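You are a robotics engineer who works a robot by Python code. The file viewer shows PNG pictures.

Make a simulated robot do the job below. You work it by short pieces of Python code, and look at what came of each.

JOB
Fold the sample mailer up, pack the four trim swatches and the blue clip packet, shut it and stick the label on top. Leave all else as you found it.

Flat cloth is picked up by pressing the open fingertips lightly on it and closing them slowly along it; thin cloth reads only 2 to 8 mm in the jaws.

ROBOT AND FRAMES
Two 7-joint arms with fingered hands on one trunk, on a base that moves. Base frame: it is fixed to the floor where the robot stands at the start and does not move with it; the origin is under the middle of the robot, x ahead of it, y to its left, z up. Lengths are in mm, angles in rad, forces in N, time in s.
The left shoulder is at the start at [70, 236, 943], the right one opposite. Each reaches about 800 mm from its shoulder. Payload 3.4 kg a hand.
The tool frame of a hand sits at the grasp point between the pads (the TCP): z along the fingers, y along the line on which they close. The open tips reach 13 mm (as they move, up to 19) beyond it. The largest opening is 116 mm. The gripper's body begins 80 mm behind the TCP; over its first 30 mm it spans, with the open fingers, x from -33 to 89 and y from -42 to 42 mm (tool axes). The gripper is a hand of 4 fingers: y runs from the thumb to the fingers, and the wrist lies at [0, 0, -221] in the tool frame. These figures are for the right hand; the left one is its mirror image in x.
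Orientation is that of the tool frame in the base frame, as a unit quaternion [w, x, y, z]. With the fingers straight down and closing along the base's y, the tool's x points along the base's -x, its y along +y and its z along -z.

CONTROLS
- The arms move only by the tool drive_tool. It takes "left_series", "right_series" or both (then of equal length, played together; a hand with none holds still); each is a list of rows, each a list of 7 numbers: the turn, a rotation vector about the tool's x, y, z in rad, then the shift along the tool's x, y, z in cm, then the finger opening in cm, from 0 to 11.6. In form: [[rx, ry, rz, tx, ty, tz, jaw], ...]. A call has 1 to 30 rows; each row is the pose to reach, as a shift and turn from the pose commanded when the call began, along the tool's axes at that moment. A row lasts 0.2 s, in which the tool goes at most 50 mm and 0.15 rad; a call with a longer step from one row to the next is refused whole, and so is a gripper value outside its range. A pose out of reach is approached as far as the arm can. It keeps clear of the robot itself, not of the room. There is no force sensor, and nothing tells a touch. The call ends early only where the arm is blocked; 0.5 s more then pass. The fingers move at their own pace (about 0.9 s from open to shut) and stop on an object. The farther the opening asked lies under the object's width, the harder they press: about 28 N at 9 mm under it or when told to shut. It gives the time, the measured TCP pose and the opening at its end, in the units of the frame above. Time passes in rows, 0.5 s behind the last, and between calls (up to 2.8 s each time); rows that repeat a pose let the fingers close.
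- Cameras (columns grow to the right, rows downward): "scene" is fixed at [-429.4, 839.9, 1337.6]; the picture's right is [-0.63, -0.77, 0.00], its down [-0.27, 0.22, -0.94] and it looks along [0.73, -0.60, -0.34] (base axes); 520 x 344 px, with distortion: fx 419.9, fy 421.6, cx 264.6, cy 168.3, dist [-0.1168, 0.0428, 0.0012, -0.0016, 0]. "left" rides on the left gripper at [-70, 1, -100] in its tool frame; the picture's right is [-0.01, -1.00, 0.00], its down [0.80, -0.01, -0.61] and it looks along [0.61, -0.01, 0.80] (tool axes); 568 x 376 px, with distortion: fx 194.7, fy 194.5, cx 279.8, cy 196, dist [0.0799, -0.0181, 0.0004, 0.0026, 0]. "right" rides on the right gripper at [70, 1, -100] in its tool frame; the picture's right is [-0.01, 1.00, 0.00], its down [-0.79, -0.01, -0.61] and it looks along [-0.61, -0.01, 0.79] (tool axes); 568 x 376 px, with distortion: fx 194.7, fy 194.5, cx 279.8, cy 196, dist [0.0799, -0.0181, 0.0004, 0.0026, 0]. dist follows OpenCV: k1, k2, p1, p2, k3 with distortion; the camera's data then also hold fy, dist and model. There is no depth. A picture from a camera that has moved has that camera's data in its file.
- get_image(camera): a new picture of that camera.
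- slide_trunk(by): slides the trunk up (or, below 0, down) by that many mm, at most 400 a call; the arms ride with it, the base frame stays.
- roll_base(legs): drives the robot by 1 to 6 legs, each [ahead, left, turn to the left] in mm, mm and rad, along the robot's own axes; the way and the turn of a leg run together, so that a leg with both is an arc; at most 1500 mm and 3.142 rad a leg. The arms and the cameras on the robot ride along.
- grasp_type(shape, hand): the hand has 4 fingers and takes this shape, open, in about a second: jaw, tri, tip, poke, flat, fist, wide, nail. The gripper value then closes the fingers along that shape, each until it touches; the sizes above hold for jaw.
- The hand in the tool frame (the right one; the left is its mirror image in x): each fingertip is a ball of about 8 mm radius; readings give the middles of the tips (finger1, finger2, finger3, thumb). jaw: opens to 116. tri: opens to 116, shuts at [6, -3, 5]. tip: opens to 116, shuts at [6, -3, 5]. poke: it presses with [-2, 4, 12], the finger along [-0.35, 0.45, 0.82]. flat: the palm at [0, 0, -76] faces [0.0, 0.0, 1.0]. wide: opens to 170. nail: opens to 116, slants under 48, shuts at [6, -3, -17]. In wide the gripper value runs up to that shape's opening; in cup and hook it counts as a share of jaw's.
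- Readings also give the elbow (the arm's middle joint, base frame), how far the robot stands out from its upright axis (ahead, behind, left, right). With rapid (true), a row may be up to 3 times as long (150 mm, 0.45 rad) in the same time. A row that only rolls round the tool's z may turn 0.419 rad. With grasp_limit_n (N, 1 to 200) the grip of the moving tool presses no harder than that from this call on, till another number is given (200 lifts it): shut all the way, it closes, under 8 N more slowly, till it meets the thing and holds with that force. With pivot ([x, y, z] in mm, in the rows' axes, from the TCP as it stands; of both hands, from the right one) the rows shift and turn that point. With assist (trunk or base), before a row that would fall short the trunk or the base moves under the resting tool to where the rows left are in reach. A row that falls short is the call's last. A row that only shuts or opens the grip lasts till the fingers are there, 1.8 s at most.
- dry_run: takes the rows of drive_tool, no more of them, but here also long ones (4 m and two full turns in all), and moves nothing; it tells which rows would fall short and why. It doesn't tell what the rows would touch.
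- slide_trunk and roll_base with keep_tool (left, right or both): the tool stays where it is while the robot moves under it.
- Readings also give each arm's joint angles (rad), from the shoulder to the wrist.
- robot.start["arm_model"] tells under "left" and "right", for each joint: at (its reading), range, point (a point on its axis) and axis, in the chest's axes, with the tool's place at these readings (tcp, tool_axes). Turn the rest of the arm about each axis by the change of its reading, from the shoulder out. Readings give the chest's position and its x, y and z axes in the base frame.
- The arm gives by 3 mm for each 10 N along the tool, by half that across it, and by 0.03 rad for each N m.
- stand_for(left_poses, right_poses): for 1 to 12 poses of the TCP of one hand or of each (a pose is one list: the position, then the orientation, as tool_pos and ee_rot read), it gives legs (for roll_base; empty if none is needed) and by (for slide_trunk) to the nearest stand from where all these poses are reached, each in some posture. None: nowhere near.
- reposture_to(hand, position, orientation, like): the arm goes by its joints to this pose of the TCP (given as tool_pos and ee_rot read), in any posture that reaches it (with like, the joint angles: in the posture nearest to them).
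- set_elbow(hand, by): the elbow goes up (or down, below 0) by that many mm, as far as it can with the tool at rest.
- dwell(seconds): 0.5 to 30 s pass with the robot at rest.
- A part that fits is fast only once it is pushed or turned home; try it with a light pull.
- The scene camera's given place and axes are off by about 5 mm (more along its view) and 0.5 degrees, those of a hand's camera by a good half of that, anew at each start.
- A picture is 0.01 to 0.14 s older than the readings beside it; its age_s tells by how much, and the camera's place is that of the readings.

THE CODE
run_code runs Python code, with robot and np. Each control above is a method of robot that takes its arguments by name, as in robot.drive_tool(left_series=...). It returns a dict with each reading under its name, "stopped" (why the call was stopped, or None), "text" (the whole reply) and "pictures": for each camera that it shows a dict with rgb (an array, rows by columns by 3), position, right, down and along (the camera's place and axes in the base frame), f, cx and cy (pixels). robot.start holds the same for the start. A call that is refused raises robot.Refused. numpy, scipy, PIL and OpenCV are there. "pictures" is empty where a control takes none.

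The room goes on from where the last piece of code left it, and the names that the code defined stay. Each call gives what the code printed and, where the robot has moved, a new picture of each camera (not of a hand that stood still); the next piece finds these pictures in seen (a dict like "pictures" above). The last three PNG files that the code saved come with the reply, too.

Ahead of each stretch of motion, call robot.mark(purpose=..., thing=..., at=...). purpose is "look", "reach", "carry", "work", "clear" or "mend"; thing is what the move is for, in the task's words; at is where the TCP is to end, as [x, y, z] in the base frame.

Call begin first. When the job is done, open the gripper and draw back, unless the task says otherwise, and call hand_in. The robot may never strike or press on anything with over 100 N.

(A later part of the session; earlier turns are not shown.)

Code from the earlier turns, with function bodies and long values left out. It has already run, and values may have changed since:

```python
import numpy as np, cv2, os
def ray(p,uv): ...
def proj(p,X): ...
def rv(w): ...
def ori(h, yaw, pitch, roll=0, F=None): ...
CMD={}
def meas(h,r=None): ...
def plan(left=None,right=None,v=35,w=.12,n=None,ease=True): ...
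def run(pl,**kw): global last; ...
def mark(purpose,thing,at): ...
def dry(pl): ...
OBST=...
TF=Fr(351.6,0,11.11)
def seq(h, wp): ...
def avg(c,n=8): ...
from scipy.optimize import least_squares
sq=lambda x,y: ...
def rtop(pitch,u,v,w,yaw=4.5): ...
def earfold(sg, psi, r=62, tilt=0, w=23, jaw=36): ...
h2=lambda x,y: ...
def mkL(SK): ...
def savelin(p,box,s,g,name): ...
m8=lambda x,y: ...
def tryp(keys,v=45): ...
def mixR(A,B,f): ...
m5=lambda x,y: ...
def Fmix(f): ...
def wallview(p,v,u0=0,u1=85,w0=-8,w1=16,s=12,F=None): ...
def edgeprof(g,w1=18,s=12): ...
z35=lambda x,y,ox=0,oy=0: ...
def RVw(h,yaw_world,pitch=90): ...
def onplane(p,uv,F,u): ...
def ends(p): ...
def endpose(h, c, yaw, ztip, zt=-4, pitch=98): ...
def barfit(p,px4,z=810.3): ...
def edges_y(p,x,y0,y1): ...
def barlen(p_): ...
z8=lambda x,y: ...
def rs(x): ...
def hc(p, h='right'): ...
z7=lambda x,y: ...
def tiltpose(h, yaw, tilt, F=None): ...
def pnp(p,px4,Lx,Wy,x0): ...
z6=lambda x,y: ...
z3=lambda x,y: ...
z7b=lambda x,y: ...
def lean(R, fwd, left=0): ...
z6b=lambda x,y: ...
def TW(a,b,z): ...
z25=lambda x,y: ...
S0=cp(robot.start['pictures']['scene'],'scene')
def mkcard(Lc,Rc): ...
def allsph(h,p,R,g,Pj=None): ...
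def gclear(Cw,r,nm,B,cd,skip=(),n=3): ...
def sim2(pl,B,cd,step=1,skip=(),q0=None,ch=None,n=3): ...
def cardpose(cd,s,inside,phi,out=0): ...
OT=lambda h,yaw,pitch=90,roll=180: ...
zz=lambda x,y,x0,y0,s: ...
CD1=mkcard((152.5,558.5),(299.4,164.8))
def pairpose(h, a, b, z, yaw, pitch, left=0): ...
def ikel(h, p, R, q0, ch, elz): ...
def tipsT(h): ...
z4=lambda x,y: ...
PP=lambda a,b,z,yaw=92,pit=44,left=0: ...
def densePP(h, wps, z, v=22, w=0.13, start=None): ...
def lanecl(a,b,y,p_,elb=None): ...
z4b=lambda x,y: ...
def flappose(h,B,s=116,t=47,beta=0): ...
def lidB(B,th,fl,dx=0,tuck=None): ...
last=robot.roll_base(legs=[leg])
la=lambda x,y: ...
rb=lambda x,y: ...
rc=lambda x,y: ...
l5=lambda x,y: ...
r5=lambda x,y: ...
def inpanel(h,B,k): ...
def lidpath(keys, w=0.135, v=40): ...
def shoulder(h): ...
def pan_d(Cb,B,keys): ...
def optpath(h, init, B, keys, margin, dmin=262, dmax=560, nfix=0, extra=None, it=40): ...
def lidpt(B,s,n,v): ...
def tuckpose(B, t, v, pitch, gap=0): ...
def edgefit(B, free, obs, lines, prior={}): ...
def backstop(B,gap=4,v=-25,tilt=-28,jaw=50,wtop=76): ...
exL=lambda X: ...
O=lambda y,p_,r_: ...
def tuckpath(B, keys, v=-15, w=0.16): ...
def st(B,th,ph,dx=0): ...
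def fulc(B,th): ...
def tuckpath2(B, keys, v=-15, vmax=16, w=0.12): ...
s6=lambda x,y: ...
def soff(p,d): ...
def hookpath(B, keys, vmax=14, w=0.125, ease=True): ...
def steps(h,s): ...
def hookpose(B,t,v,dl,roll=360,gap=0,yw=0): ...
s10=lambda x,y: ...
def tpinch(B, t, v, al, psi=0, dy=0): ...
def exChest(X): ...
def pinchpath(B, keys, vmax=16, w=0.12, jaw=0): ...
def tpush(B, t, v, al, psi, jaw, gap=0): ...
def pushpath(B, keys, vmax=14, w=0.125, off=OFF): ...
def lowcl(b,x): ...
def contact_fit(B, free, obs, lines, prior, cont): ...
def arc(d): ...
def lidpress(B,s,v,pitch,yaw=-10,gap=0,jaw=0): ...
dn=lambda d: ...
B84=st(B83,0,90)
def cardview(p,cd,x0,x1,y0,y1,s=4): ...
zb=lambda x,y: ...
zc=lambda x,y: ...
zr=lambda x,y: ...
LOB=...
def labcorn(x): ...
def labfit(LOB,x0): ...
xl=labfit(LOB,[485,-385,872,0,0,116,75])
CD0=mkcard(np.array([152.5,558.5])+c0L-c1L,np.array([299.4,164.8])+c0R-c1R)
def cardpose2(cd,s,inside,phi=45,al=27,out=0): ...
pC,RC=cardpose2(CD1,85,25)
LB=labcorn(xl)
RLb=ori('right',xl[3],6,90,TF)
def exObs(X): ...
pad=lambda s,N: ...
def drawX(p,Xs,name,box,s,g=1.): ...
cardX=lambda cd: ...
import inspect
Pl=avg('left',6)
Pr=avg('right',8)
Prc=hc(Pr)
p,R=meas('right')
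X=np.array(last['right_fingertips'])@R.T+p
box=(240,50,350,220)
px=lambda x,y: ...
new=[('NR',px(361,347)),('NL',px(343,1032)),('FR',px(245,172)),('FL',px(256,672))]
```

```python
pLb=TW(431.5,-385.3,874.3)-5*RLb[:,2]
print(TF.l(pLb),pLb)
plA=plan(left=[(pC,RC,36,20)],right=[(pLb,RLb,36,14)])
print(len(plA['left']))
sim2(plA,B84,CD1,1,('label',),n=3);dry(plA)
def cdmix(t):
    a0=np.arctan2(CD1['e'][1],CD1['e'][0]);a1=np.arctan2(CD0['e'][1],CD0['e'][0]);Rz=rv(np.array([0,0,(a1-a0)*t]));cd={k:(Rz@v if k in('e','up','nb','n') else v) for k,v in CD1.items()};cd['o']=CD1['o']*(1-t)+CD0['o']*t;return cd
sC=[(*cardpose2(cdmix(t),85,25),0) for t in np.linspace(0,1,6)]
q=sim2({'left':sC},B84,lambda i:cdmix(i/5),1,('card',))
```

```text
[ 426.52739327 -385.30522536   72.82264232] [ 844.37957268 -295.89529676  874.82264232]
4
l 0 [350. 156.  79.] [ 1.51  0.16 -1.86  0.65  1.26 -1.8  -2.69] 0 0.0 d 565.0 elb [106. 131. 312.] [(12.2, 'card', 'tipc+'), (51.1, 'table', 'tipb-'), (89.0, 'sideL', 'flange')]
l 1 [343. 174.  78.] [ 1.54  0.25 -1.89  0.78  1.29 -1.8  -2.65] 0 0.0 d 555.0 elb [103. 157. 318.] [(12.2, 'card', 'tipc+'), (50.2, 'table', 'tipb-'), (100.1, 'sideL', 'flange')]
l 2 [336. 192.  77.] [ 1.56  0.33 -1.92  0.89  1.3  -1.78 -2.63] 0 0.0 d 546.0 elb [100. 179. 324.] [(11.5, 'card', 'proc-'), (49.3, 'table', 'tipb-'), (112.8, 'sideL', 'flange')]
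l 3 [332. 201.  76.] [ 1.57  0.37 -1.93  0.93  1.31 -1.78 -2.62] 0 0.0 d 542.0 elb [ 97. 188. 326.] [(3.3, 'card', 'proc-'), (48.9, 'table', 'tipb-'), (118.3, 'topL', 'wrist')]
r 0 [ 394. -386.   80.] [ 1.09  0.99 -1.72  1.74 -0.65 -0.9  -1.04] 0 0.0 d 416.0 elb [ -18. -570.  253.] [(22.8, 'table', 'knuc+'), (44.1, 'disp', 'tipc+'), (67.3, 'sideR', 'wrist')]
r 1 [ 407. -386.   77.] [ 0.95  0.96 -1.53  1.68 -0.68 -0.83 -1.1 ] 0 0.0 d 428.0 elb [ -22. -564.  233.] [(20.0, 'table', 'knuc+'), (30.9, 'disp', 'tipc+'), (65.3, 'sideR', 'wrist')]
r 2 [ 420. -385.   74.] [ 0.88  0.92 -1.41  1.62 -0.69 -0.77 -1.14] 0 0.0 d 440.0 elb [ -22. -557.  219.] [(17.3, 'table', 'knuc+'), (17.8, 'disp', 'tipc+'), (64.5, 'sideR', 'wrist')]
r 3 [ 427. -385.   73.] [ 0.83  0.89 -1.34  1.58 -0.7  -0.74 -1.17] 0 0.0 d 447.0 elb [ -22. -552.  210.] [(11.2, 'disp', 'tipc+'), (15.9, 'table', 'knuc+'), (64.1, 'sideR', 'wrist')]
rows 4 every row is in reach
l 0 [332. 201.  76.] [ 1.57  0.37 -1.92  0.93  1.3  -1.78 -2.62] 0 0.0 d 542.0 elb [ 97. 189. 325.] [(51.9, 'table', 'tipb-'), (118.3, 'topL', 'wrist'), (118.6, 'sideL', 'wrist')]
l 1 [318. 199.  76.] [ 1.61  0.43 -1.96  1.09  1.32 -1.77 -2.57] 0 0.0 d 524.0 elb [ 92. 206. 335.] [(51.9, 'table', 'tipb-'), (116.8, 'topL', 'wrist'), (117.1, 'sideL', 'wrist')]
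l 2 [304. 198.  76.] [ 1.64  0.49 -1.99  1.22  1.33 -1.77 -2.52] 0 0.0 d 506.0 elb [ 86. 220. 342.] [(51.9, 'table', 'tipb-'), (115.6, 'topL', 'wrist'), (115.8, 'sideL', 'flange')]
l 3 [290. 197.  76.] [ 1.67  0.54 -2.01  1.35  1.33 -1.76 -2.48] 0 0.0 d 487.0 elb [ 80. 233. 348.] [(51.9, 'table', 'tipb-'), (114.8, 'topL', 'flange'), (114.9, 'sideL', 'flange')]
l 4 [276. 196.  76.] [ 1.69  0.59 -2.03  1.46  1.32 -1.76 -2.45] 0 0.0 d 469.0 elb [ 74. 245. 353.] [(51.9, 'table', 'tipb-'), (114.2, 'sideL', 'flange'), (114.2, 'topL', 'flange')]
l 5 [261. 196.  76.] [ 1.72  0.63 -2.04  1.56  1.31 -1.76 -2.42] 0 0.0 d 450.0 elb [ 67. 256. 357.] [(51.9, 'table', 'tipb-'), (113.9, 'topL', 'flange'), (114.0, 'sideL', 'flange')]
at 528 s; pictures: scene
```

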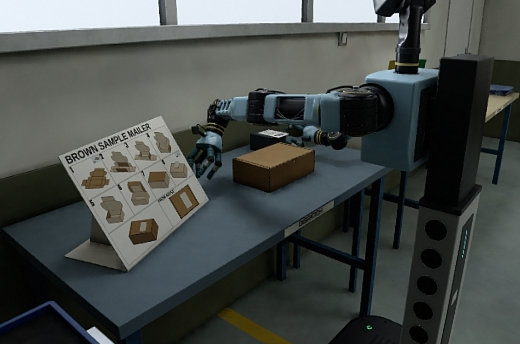

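```python
def cardclear(p,R,j,cd):
    Cw,r,nm=allsph('left',p,R,j);X=Cw-cd['o'];q=np.outer(np.clip(X@cd['e'],0,cd['L']),cd['e'])+np.outer(np.clip(X@cd['up'],0,cd['H']),cd['up']);d=np.linalg.norm(X-q,axis=1)-r-1.5
    o=np.argsort(d)[:7];return [(nm[i],round(d[i],1),round(cd['L']-X[i]@cd['e']),round(X[i]@cd['up']),round(X[i]@cd['n'])) for i in o]
for ins in (25,20,16):
  for al in (27,20):
    p,R=cardpose2(CD1,85,ins,al=al)
    print(ins,al)
    for j in (36,5): print('  ',j,cardclear(p,R,j,CD1))
```

```text
25 27
   36 [('proc-', np.float64(3.3), -14, 151, -11), ('proc-', np.float64(5.9), -20, 157, 1), ('knuc-', np.float64(11.1), -7, 144, -24), ('tipb+', np.float64(12.2), 20, 63, 22), ('tipc+', np.float64(12.2), 47, 90, 22), ('midc-', np.float64(12.8), 1, 136, -24), ('midc-', np.float64(12.9), 9, 128, -24)]
   5 [('proc-', np.float64(-2.2), -10, 147, -7), ('tipb+', np.float64(-1.6), 15, 68, 8), ('tipc+', np.float64(-1.6), 42, 95, 8), ('tipb-', np.float64(1.4), 8, 75, -11), ('tipc-', np.float64(1.4), 35, 102, -11), ('disb-', np.float64(2.6), 1, 82, -12), ('disc-', np.float64(2.6), 28, 109, -12)]
25 20
   36 [('proc-', np.float64(7.5), -20, 157, -9), ('proc-', np.float64(9.3), -12, 149, -20), ('cam', np.float64(12.9), 5, 204, 34), ('tipb+', np.float64(13.4), 18, 65, 23), ('tipc+', np.float64(13.4), 45, 92, 23), ('proc-', np.float64(13.8), -28, 165, 3), ('tipb-', np.float64(16.4), 5, 78, -26)]
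   5 [('tipb+', np.float64(-1.1), 14, 69, 8), ('tipc+', np.float64(-1.1), 41, 96, 8), ('tipb-', np.float64(1.9), 9, 74, -11), ('tipc-', np.float64(1.9), 36, 101, -11), ('proc-', np.float64(3.3), -9, 146, -15), ('disb-', np.float64(4.3), 2, 81, -14), ('disc-', np.float64(4.3), 29, 108, -14)]
20 27
   36 [('proc-', np.float64(7.4), -19, 151, -11), ('proc-', np.float64(10.9), -25, 157, 1), ('tipb+', np.float64(12.2), 15, 63, 22), ('tipc+', np.float64(12.2), 42, 90, 22), ('midc-', np.float64(12.9), 4, 128, -24), ('knuc-', np.float64(13.0), -12, 144, -24), ('midc-', np.float64(13.1), -4, 136, -24)]
   5 [('tipb+', np.float64(-1.6), 10, 68, 8), ('tipc+', np.float64(-1.6), 37, 95, 8), ('tipb-', np.float64(1.4), 3, 75, -11), ('tipc-', np.float64(1.4), 30, 102, -11), ('proc-', np.float64(2.2), -15, 147, -7), ('disc-', np.float64(2.6), 23, 109, -12), ('disc-', np.float64(2.8), 16, 116, -13)]
20 20
   36 [('proc-', np.float64(12.2), -25, 157, -9), ('proc-', np.float64(12.3), -17, 149, -20), ('cam', np.float64(12.9), 0, 204, 34), ('tipb+', np.float64(13.4), 13, 65, 23), ('tipc+', np.float64(13.4), 40, 92, 23), ('tipb-', np.float64(16.4), 0, 78, -26), ('tipc-', np.float64(16.4), 27, 105, -26)]
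   5 [('tipb+', np.float64(-1.1), 9, 69, 8), ('tipc+', np.float64(-1.1), 36, 96, 8), ('tipb-', np.float64(1.9), 4, 74, -11), ('tipc-', np.float64(1.9), 31, 101, -11), ('disc-', np.float64(4.3), 24, 108, -14), ('disb-', np.float64(4.6), -3, 81, -14), ('disc-', np.float64(5.7), 17, 115, -16)]
16 27
   36 [('proc-', np.float64(10.9), -23, 151, -11), ('tipb+', np.float64(12.2), 11, 63, 22), ('tipc+', np.float64(12.2), 38, 90, 22), ('midc-', np.float64(12.9), 0, 128, -24), ('disc-', np.float64(14.0), 7, 121, -24), ('midc-', np.float64(14.0), -8, 136, -24), ('proc-', np.float64(14.9), -29, 157, 1)]
   5 [('tipb+', np.float64(-1.6), 6, 68, 8), ('tipc+', np.float64(-1.6), 33, 95, 8), ('tipc-', np.float64(1.4), 26, 102, -11), ('tipb-', np.float64(1.4), -1, 75, -11), ('disc-', np.float64(2.6), 19, 109, -12), ('disc-', np.float64(2.8), 12, 116, -13), ('midc-', np.float64(3.1), 5, 123, -15)]
16 20
   36 [('cam', np.float64(13.2), -4, 204, 34), ('tipb+', np.float64(13.4), 9, 65, 23), ('tipc+', np.float64(13.4), 36, 92, 23), ('proc-', np.float64(15.1), -21, 149, -20), ('proc-', np.float64(16.0), -29, 157, -9), ('tipc-', np.float64(16.4), 23, 105, -26), ('tipb-', np.float64(16.7), -4, 78, -26)]
   5 [('tipb+', np.float64(-1.1), 5, 69, 8), ('tipc+', np.float64(-1.1), 32, 96, 8), ('tipb-', np.float64(1.9), 0, 74, -11), ('tipc-', np.float64(1.9), 27, 101, -11), ('disc-', np.float64(4.3), 20, 108, -14), ('disc-', np.float64(5.7), 13, 115, -16), ('disb-', np.float64(5.9), -7, 81, -14)]
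at 528 s; pictures: none, as the robot has not moved
```

```python
pC,RC=cardpose2(CD1,85,22,al=22)
print(cardclear(pC,RC,5,CD1)[:5])
plA=plan(left=[(pC,RC,36,18)],right=[(pLb,RLb,36,13)])
sC=[(*cardpose2(cdmix(t),85,22,al=22),0) for t in np.linspace(0,1,6)]
ok=dry({'left':plA['left']+sC})
if ok and dry(plA):
    mark('reach','label (right hand) and instruction card to be set back (left hand)',pLb)
    run(plA)
    print(tipsT('right'))
    Pr=avg('right',6);Pl=avg('left',4)
    savelin(Pr,(180,30,400,260),4,1.0,'r.png');drawX(Pl,[cardX(CD1)],'l.png',np.array((140,0,440,290)),3,1.0)
```

```text
[('tipb+', np.float64(-1.3), 11, 69, 8), ('tipc+', np.float64(-1.3), 38, 96, 8), ('tipb-', np.float64(1.7), 6, 74, -11), ('tipc-', np.float64(1.7), 33, 101, -11), ('proc-', np.float64(3.5), -13, 147, -13)]
rows 11 every row is in reach
rows 5 every row is in reach
t 529.5
left F [215.8 312.2  74.6] err [ 0.3  0.4 -1.7] rot [-0.003 -0.003  0.002] gap 35.0 q [ 1.51  0.28 -1.85  0.73  1.26 -1.85 -2.71] elb [-16. 278. 311.]
right F [ 310.  -270.8   74.6] err [1.4 0.5 1.8] rot [ 0.    -0.007 -0.003] gap 36.3 q [ 1.4   0.84 -2.11  1.6  -0.57 -0.95 -0.82] elb [ -94. -430.  286.]
[[ 430.1 -403.5  850.4]
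 [ 429.2 -366.2  850.7]
 [ 435.4 -366.5  902.7]
 [ 435.7 -403.2  902.3]]
at 529 s; pictures: scene, right, left, r.png, l.png
```

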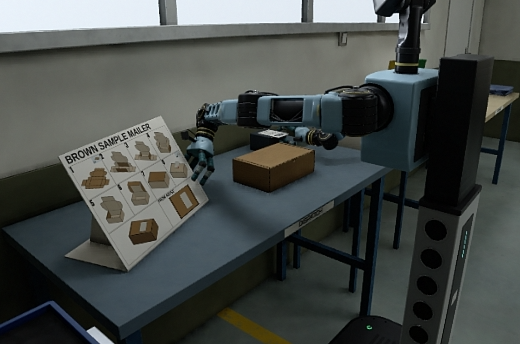

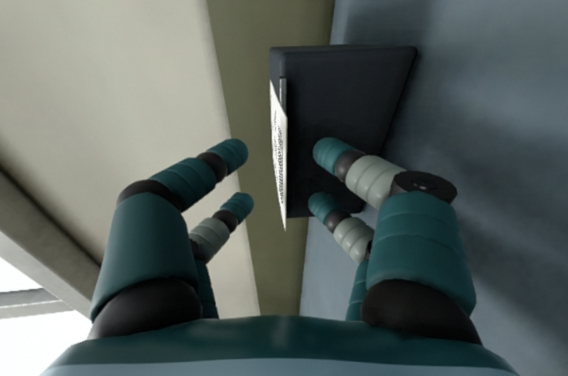

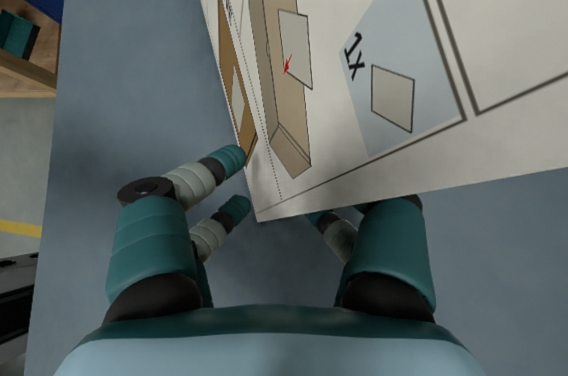

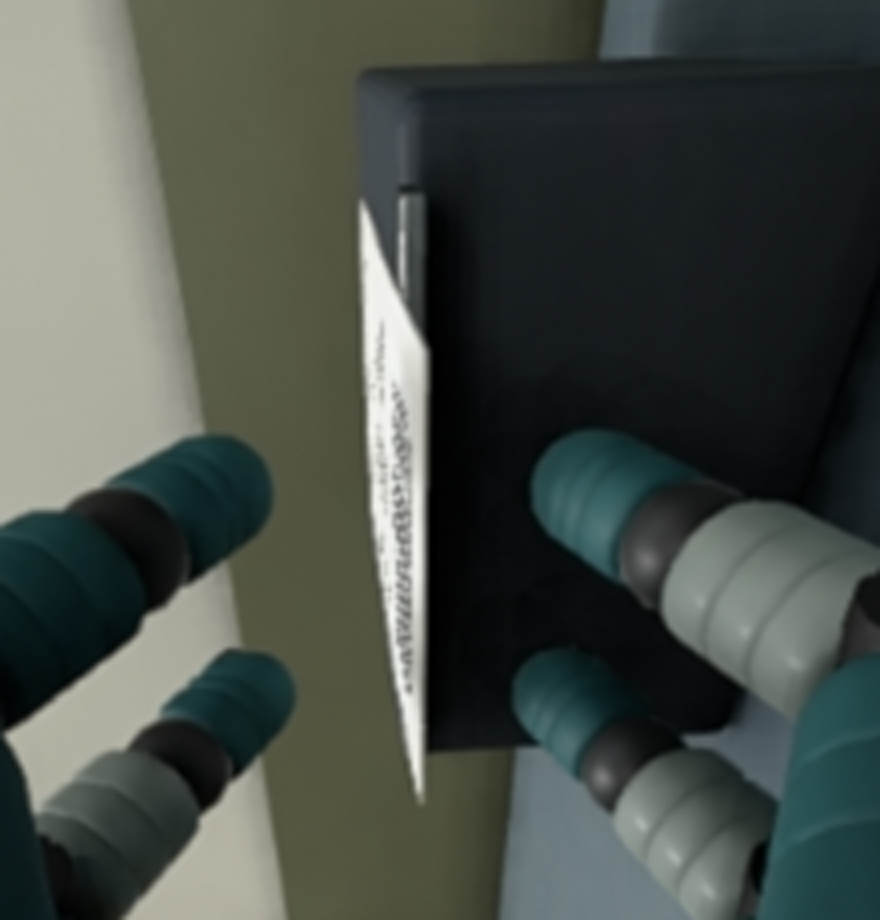

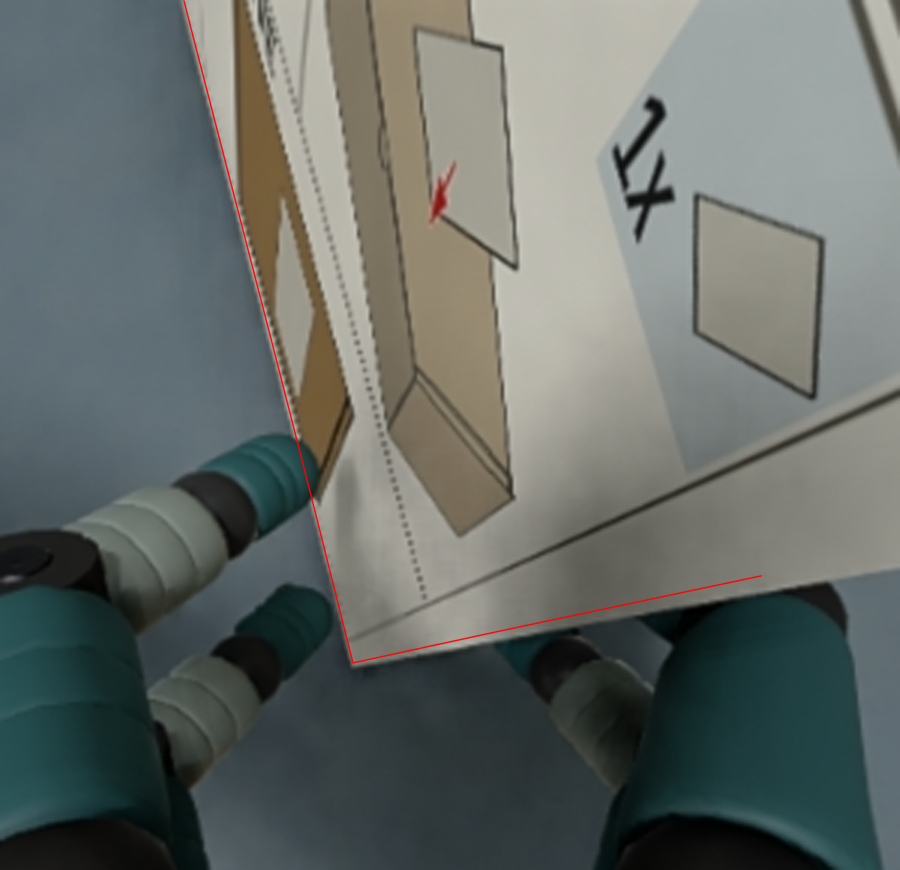

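```python
px=lambda x,y:np.array([180+(x+.5)/4-.5,30+(y+.5)/4-.5])
new2=[('NR',px(430,347)),('NL',px(423,806)),('FR',px(361,198))]
for P_ in (Pr,hc(Pr)):
    f=lambda x:np.r_[np.ravel([proj(P_,labcorn(np.r_[x,0,115.6,76.7])[k])[0]-uv for k,uv in new2])]
    s=least_squares(f,xl[:4]);print(s.x.round(1),s.fun.round(1),'near',s.x[0]-57.8)
    p,R=meas('right');X=np.array(last['right_fingertips'])@R.T+p
    print(proj(P_,X).round(1))
print(px(590,490),px(561,695),px(248,695),px(215,492))
```

```text
[ 479.8 -388.3  874.6    0.4] [-0.8 -0.   0.3  0.1  1.2 -0.1] near 422.04513511709774
[[326.8 153.7]
 [319.3 204.6]
 [243.2 203.9]
 [235.6 154.9]]
[ 478.4 -383.8  873.8    0.4] [-0.8 -0.   0.3  0.1  1.2 -0.1] near 420.64671514243963
[[325.8 145.2]
 [318.3 198.3]
 [241.2 197.6]
 [233.1 146.5]]
[327.125 152.125] [319.875 203.375] [241.625 203.375] [233.375 152.625]
at 529 s; pictures: none, as the robot has not moved
```

```python
pLb2=pLb+np.array([0,0,-2.2])+TF.R@np.array([0.5,-1.5,0])
mark('reach','label (right hand) and instruction card (left hand)',pLb2)
run({'left':[(pC,RC,30),(pC,RC,0)],'right':[(pLb2,RLb,30),(pLb2,RLb,0)]},grasp_limit_n=20)
print(tipsT('right'),tipsT('left'))
Pr=avg('right',6);Pl=avg('left',4)
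savelin(Pr,(180,30,400,260),4,1.0,'r.png');drawX(Pl,[cardX(CD1)],'l.png',np.array((140,0,440,290)),3,1.0)
```

```text
t 532.5
left F [215.9 312.1  74.9] err [ 0.4  0.3 -1.4] rot [-0.005  0.002  0.002] gap 0.7 q [ 1.51  0.28 -1.85  0.72  1.26 -1.85 -2.71] elb [-21. 274. 310.]
right F [ 311.6 -272.4   73.2] err [2.6 0.4 2.6] rot [ 0.    -0.007 -0.003] gap 0.0 q [ 1.4   0.83 -2.11  1.59 -0.58 -0.95 -0.81] elb [ -92. -428.  289.]
[[ 433.4 -405.3  869.8]
 [ 433.3 -367.4  869.5]
 [ 434.4 -367.4  879.7]
 [ 432.5 -405.5  880. ]] [[325.2 213.6 888.3]
 [322.4 184.3 865.1]
 [336.2 185.1 862.7]
 [337.6 214.5 884. ]]
at 532 s; pictures: scene, right, left, r.png, l.png
```

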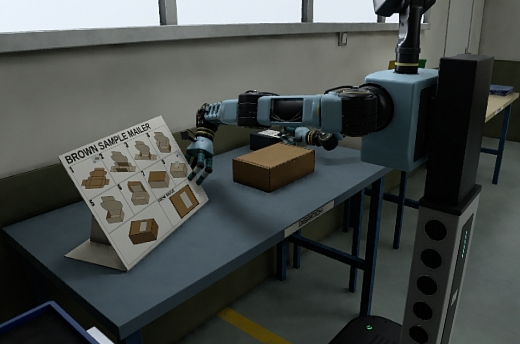

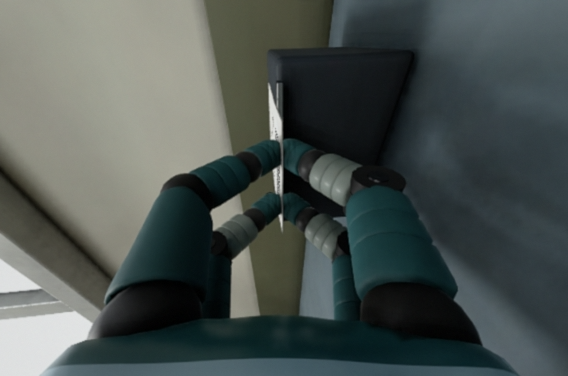

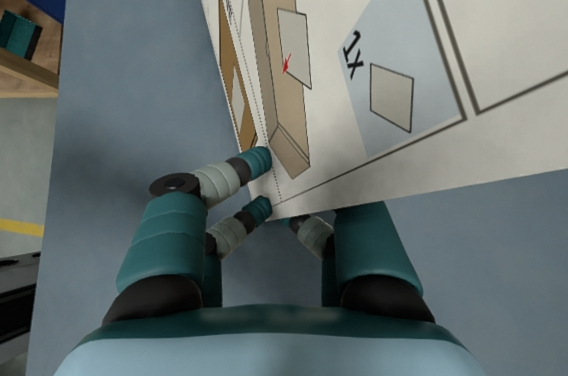

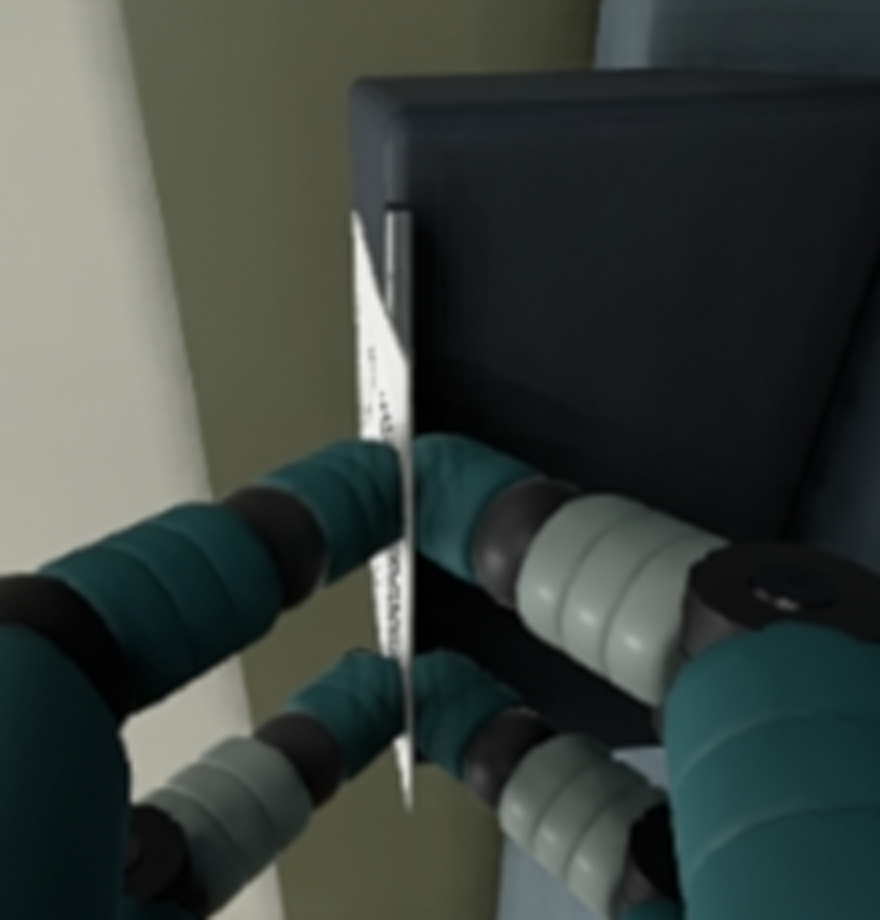

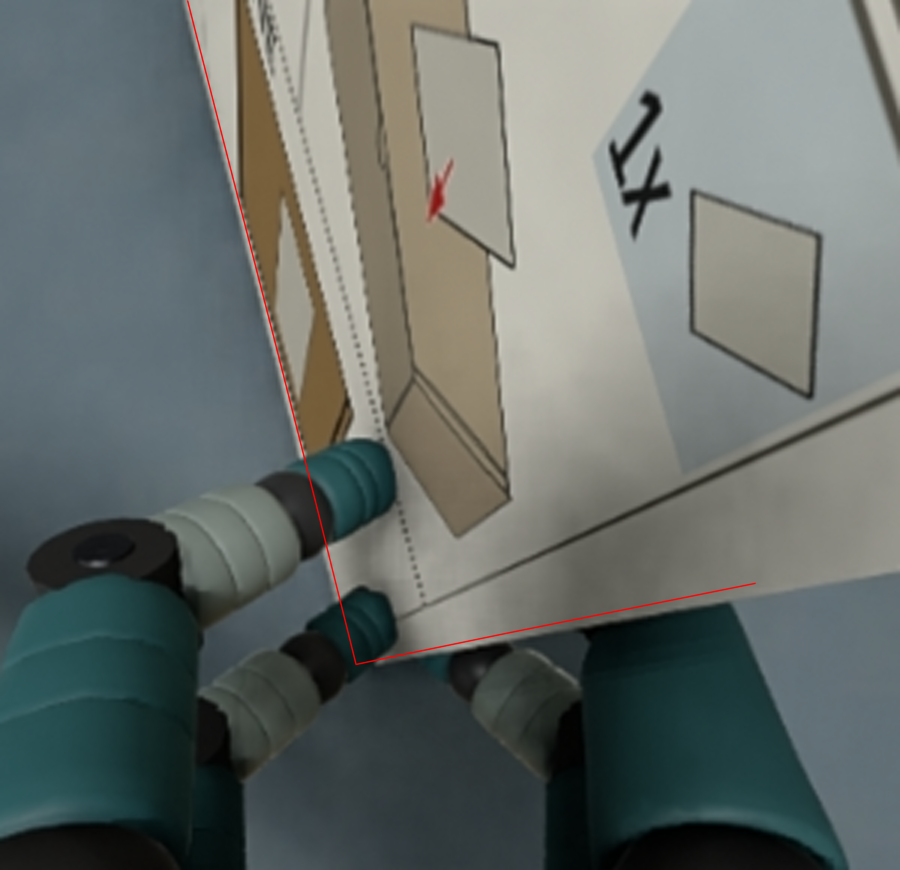

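```python
ts=np.cumsum([.5,1,1,1,1,1,1,.5]);ts/=ts[-1]
sC=[(*cardpose2(cdmix(t),85,22,al=22),0) for t in ts]
sC=[(p+np.array([0,0,1.5]),R,j) for p,R,j in sC]
pPe=pLb2+TF.R@np.array([-16,0,24.])
sR=[(pLb2+(pPe-pLb2)*t**1.4,RLb,0) for t in ts]
pl={'left':sC,'right':sR}
if dry(pl):
    mark('mend','instruction card set back (left hand); label peeled off its dispenser (right hand)',sC[-1][0])
    run(pl)
    print(tipsT('right'),tipsT('left'))
    Pr=avg('right',6);Pl=avg('left',4);Ps=avg('scene',8)
    savelin(Pr,(180,30,400,260),4,1.0,'r.png');drawX(Pl,[cardX(CD0)],'l.png',np.array((140,0,440,290)),3,1.0)
    drawX(Ps,[cardX(CD0)],'s.png',np.array((40,100,340,290)),4,1.3)
```

```text
rows 8 every row is in reach
t 535.0
left F [143.6 306.1  76.2] err [-0.4 -1.1 -1.6] rot [-0.005  0.003  0.   ] gap 0.8 q [ 1.68  0.59 -1.99  1.47  1.34 -1.84 -2.46] elb [-45. 359. 345.]
right F [ 294.1 -274.2   96.6] err [ 1.1 -1.4  2. ] rot [-0.001 -0.006 -0.002] gap 0.0 q [ 1.48  0.91 -2.13  1.73 -0.54 -0.97 -0.88] elb [-105. -444.  302.]
[[ 416.  -407.1  893.2]
 [ 415.8 -369.2  892.9]
 [ 416.9 -369.2  903. ]
 [ 415.1 -407.3  903.4]] [[257.4 209.  889.7]
 [247.9 180.4 866.4]
 [261.7 178.9 864. ]
 [270.2 208.3 885.2]]
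at 535 s; pictures: scene, right, left, r.png, l.png, s.png
```

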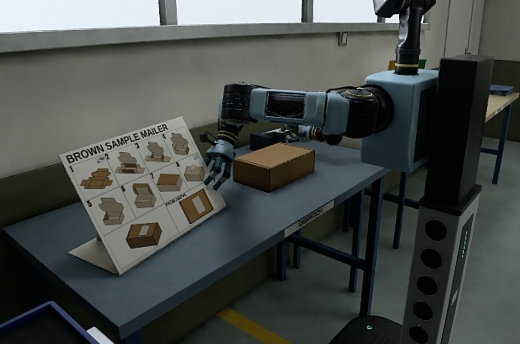

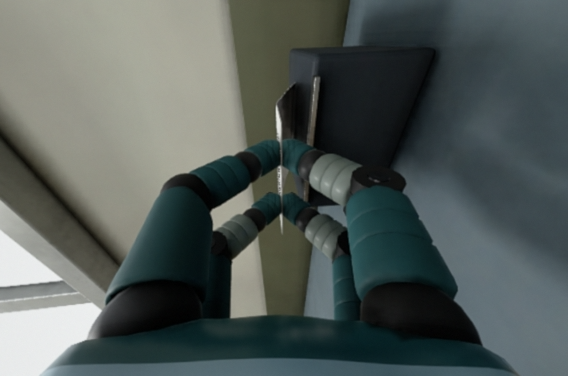

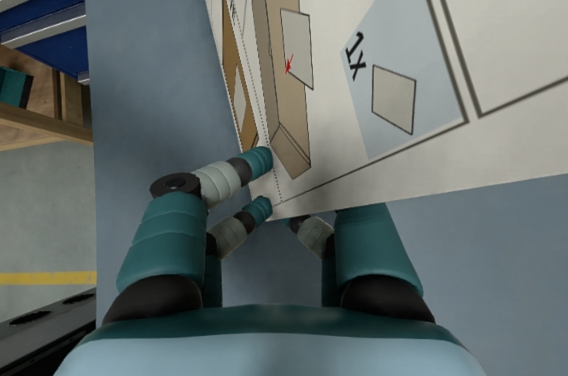

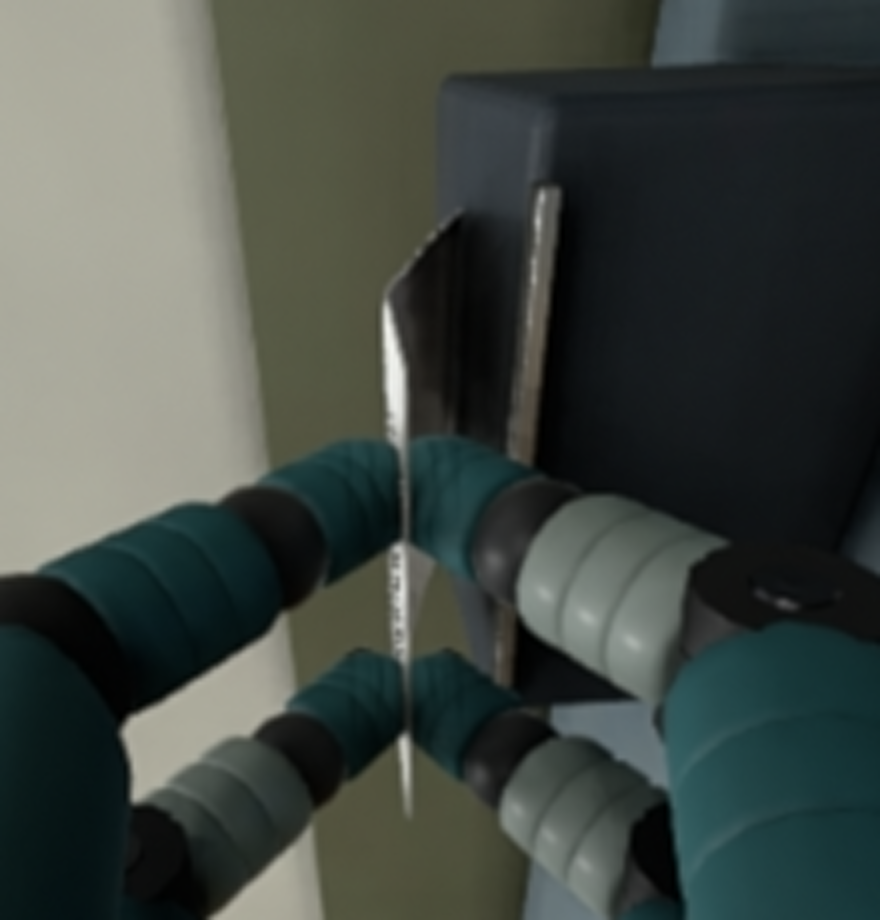

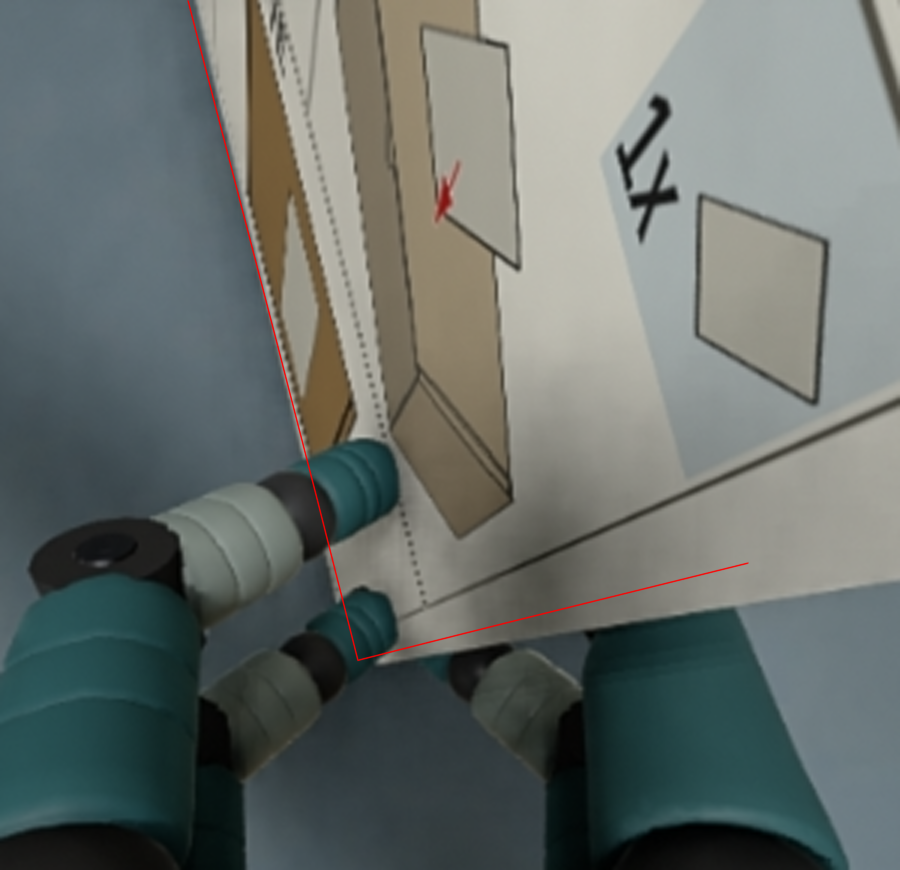

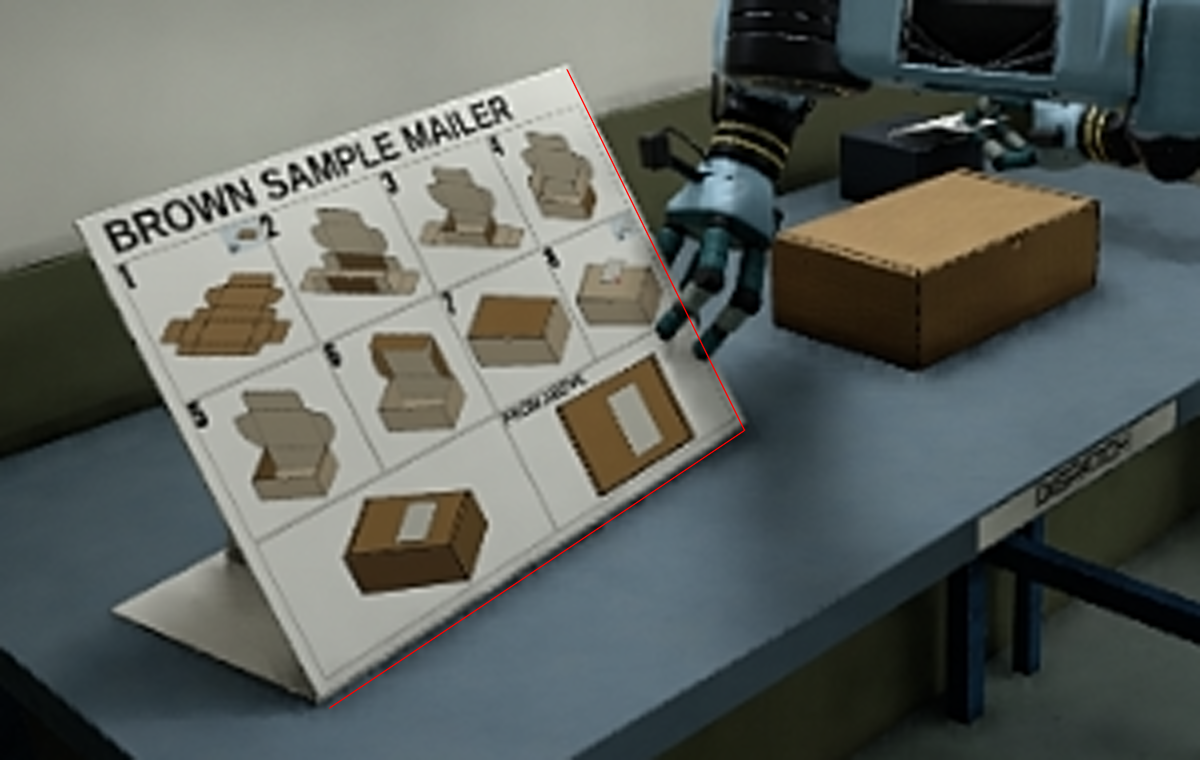

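```python
box=(235,110,335,170)
savelin(Ps,box,10,1.6,'s.png');savelin(S0 if isinstance(S0,dict) else {'rgb':S0},box,10,1.6,'s0.png')
savelin(Pr,(255,60,335,245),6,2.2,'r.png')
for k in LB: print(k,proj(Pr,LB[k]).round(1))
px=lambda x,y:np.array([180+(x+.5)/4-.5,30+(y+.5)/4-.5])
for uv in (px(462,208),px(385,298),px(408,360)):
    o=np.array(Pr['position']);d=ray(Pr,uv);d=d[1] if isinstance(d,tuple) else np.ravel(d);ol=TF.l(o);dl=TF.R.T@d
    t=(-388.3-1.5-38.3-ol[1])/dl[1];print(uv,(ol+t*dl).round(1)+[0,0,802])
```

```text
NL [[310.7 216.3]]
NR [[323.3 112.8]]
FL [[288.9 152.4]]
FR [[290.5  79.5]]
[295.125  81.625] [ 501.8 -428.1  879.3]
[275.875 104.125] [ 431.6 -428.1  900.9]
[281.625 119.625] [ 404.2 -428.1  900.6]
at 535 s; pictures: s.png, s0.png, r.png
```

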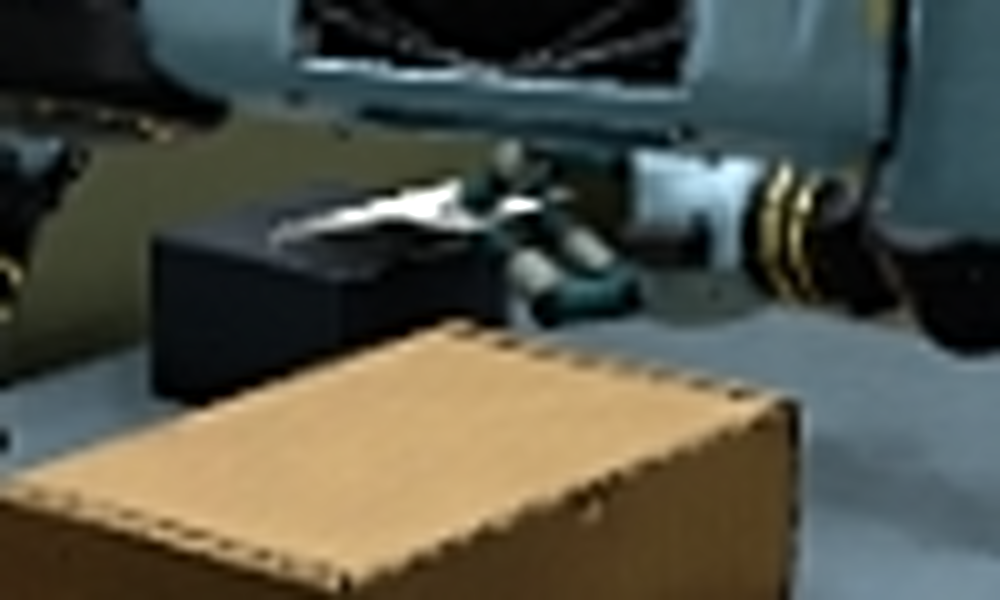

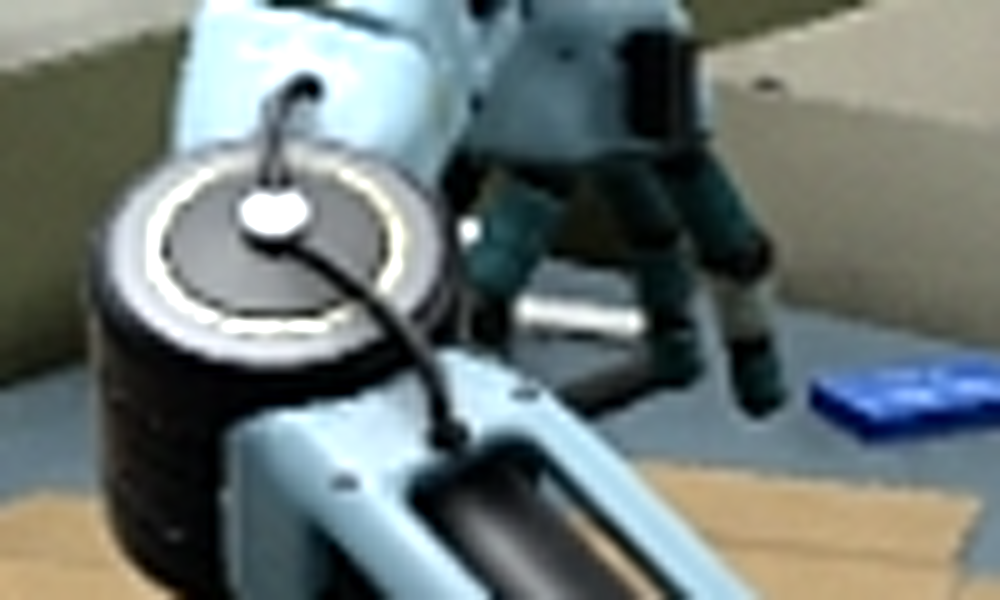

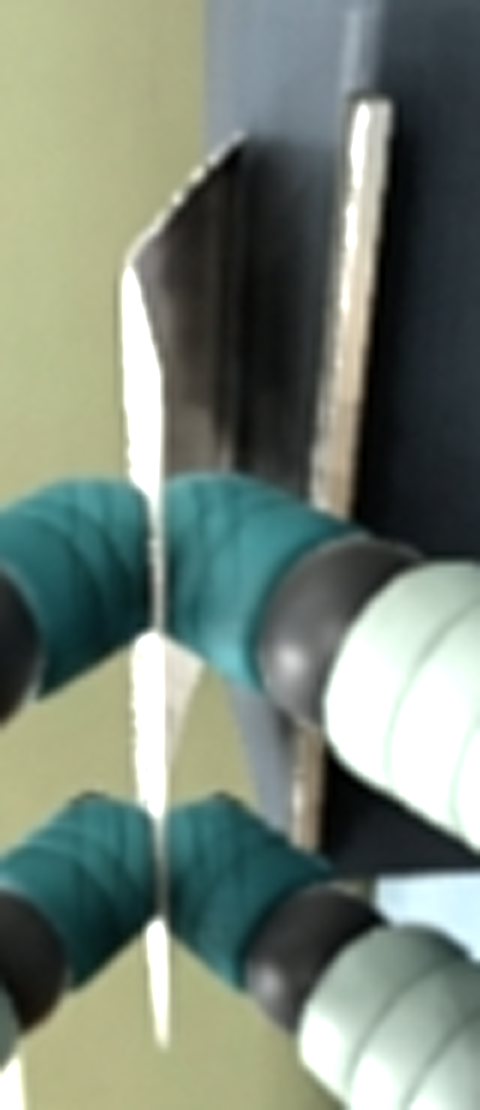

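```python
pC1,RC1=CMD['left']
pCo=cardpose2(CD0,85,22,al=22,out=58)[0]+np.array([0,0,6.])
sL=[(pC1,RC1,36)]*2+seq('left',[(pC1*.85+pCo*.15,RC1,36,1),(pC1*.2+pCo*.8,RC1,36,3),(pCo,RC1,36,1)])
pUp=pPe+TF.R@np.array([-50,25,95.])
RUp=ori('right',0,12,90,TF)
sR=plan(right=[(pPe+TF.R@np.array([-10,2,35.]),RLb,0,18),(pUp,RUp,0,20)],n=7)['right']
print(len(sL),len(sR))
pl={'left':pad(sL,len(sR)),'right':sR}
sim2(pl,B84,CD0,2,('label',))
dry(pl)
```

```text
7 7
l 0 [262. 193.  78.] [ 1.72  0.56 -2.06  1.45  1.39 -1.81 -2.45] 0 0.0 d 470.0 elb [ 77. 240. 354.] [(8.8, 'card', 'proc-'), (48.7, 'table', 'tipb-'), (109.9, 'topL', 'flange')]
l 2 [264. 185.  78.] [ 1.72  0.53 -2.07  1.44  1.41 -1.81 -2.45] 0 0.0 d 472.0 elb [ 80. 233. 356.] [(14.2, 'card', 'tipb+'), (49.4, 'table', 'tipb-'), (104.2, 'sideL', 'flange')]
l 4 [268. 160.  80.] [ 1.72  0.45 -2.07  1.39  1.45 -1.81 -2.43] 0 0.0 d 481.0 elb [ 89. 213. 356.] [(14.6, 'card', 'tipc-'), (51.3, 'table', 'tipb-'), (85.2, 'sideL', 'palm')]
l 6 [273. 136.  82.] [ 1.71  0.38 -2.06  1.33  1.49 -1.82 -2.42] 0 0.0 d 490.0 elb [ 95. 193. 356.] [(20.5, 'card', 'tipc+'), (53.2, 'table', 'tipb-'), (68.4, 'sideL', 'palm')]
r 0 [ 409. -386.  103.] [ 1.17  1.   -1.72  1.75 -0.57 -0.86 -1.09] 0 0.0 d 414.0 elb [ -13. -571.  261.] [(31.7, 'disp', 'tipc+'), (57.1, 'table', 'knuc+'), (71.7, 'sideR', 'wrist')]
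r 2 [ 398. -384.  136.] [ 0.99  1.07 -1.43  1.88 -0.46 -0.83 -1.32] 0 0.0 d 388.0 elb [ -36. -582.  250.] [(61.7, 'disp', 'tipc+'), (83.4, 'sideR', 'knub+'), (84.4, 'topR', 'knub+')]
r 4 [ 380. -374.  167.] [ 0.97  1.12 -1.31  2.03 -0.25 -0.88 -1.52] 0 0.0 d 355.0 elb [ -47. -590.  258.] [(85.7, 'sideR', 'knub+'), (86.2, 'topR', 'knub+'), (91.7, 'eBR', 'knub+')]
r 6 [ 361. -362.  190.] [ 0.99  1.15 -1.26  2.14 -0.1  -0.96 -1.64] 0 0.0 d 328.0 elb [ -51. -594.  264.] [(91.0, 'sideR', 'knub+'), (91.0, 'topR', 'knub+'), (96.1, 'inR', 'knub+')]
rows 7 every row is in reach
at 535 s; pictures: scene
```

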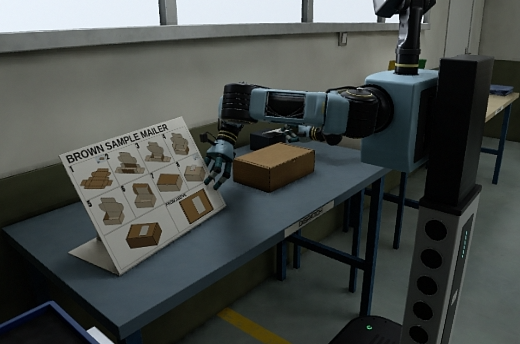

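```python
mark('carry','label (right hand); left hand lets go of the card',pUp)
run(pl)
print(tipsT('right'))
Pr=avg('right',6);Ps=avg('scene',10)
savelin(Pr,(180,30,400,260),4,1.2,'r.png')
drawX(Ps,[cardX(CD0)],'s.png',np.array((40,70,360,290)),4,1.3)
```

```text
t 537.0
left F [155.3 249.1  80.9] err [ 0.4 -1.2 -1.4] rot [ 0.    -0.005 -0.   ] gap 36.8 q [ 1.69  0.4  -2.01  1.34  1.44 -1.85 -2.41] elb [-26. 310. 351.]
right F [ 243.4 -248.2  191.3] err [ 0.3 -0.4  1.7] rot [-0.004  0.002 -0.002] gap 0.0 q [ 1.78  1.1  -2.12  2.15 -0.1  -1.01 -1.28] elb [-145. -480.  348.]
[[ 364.6 -381.2  987.6]
 [ 364.2 -342.9  986.8]
 [ 366.6 -343.2  997.1]
 [ 364.8 -381.3  997.8]]
at 537 s; pictures: scene, right, left, r.png, s.png
```

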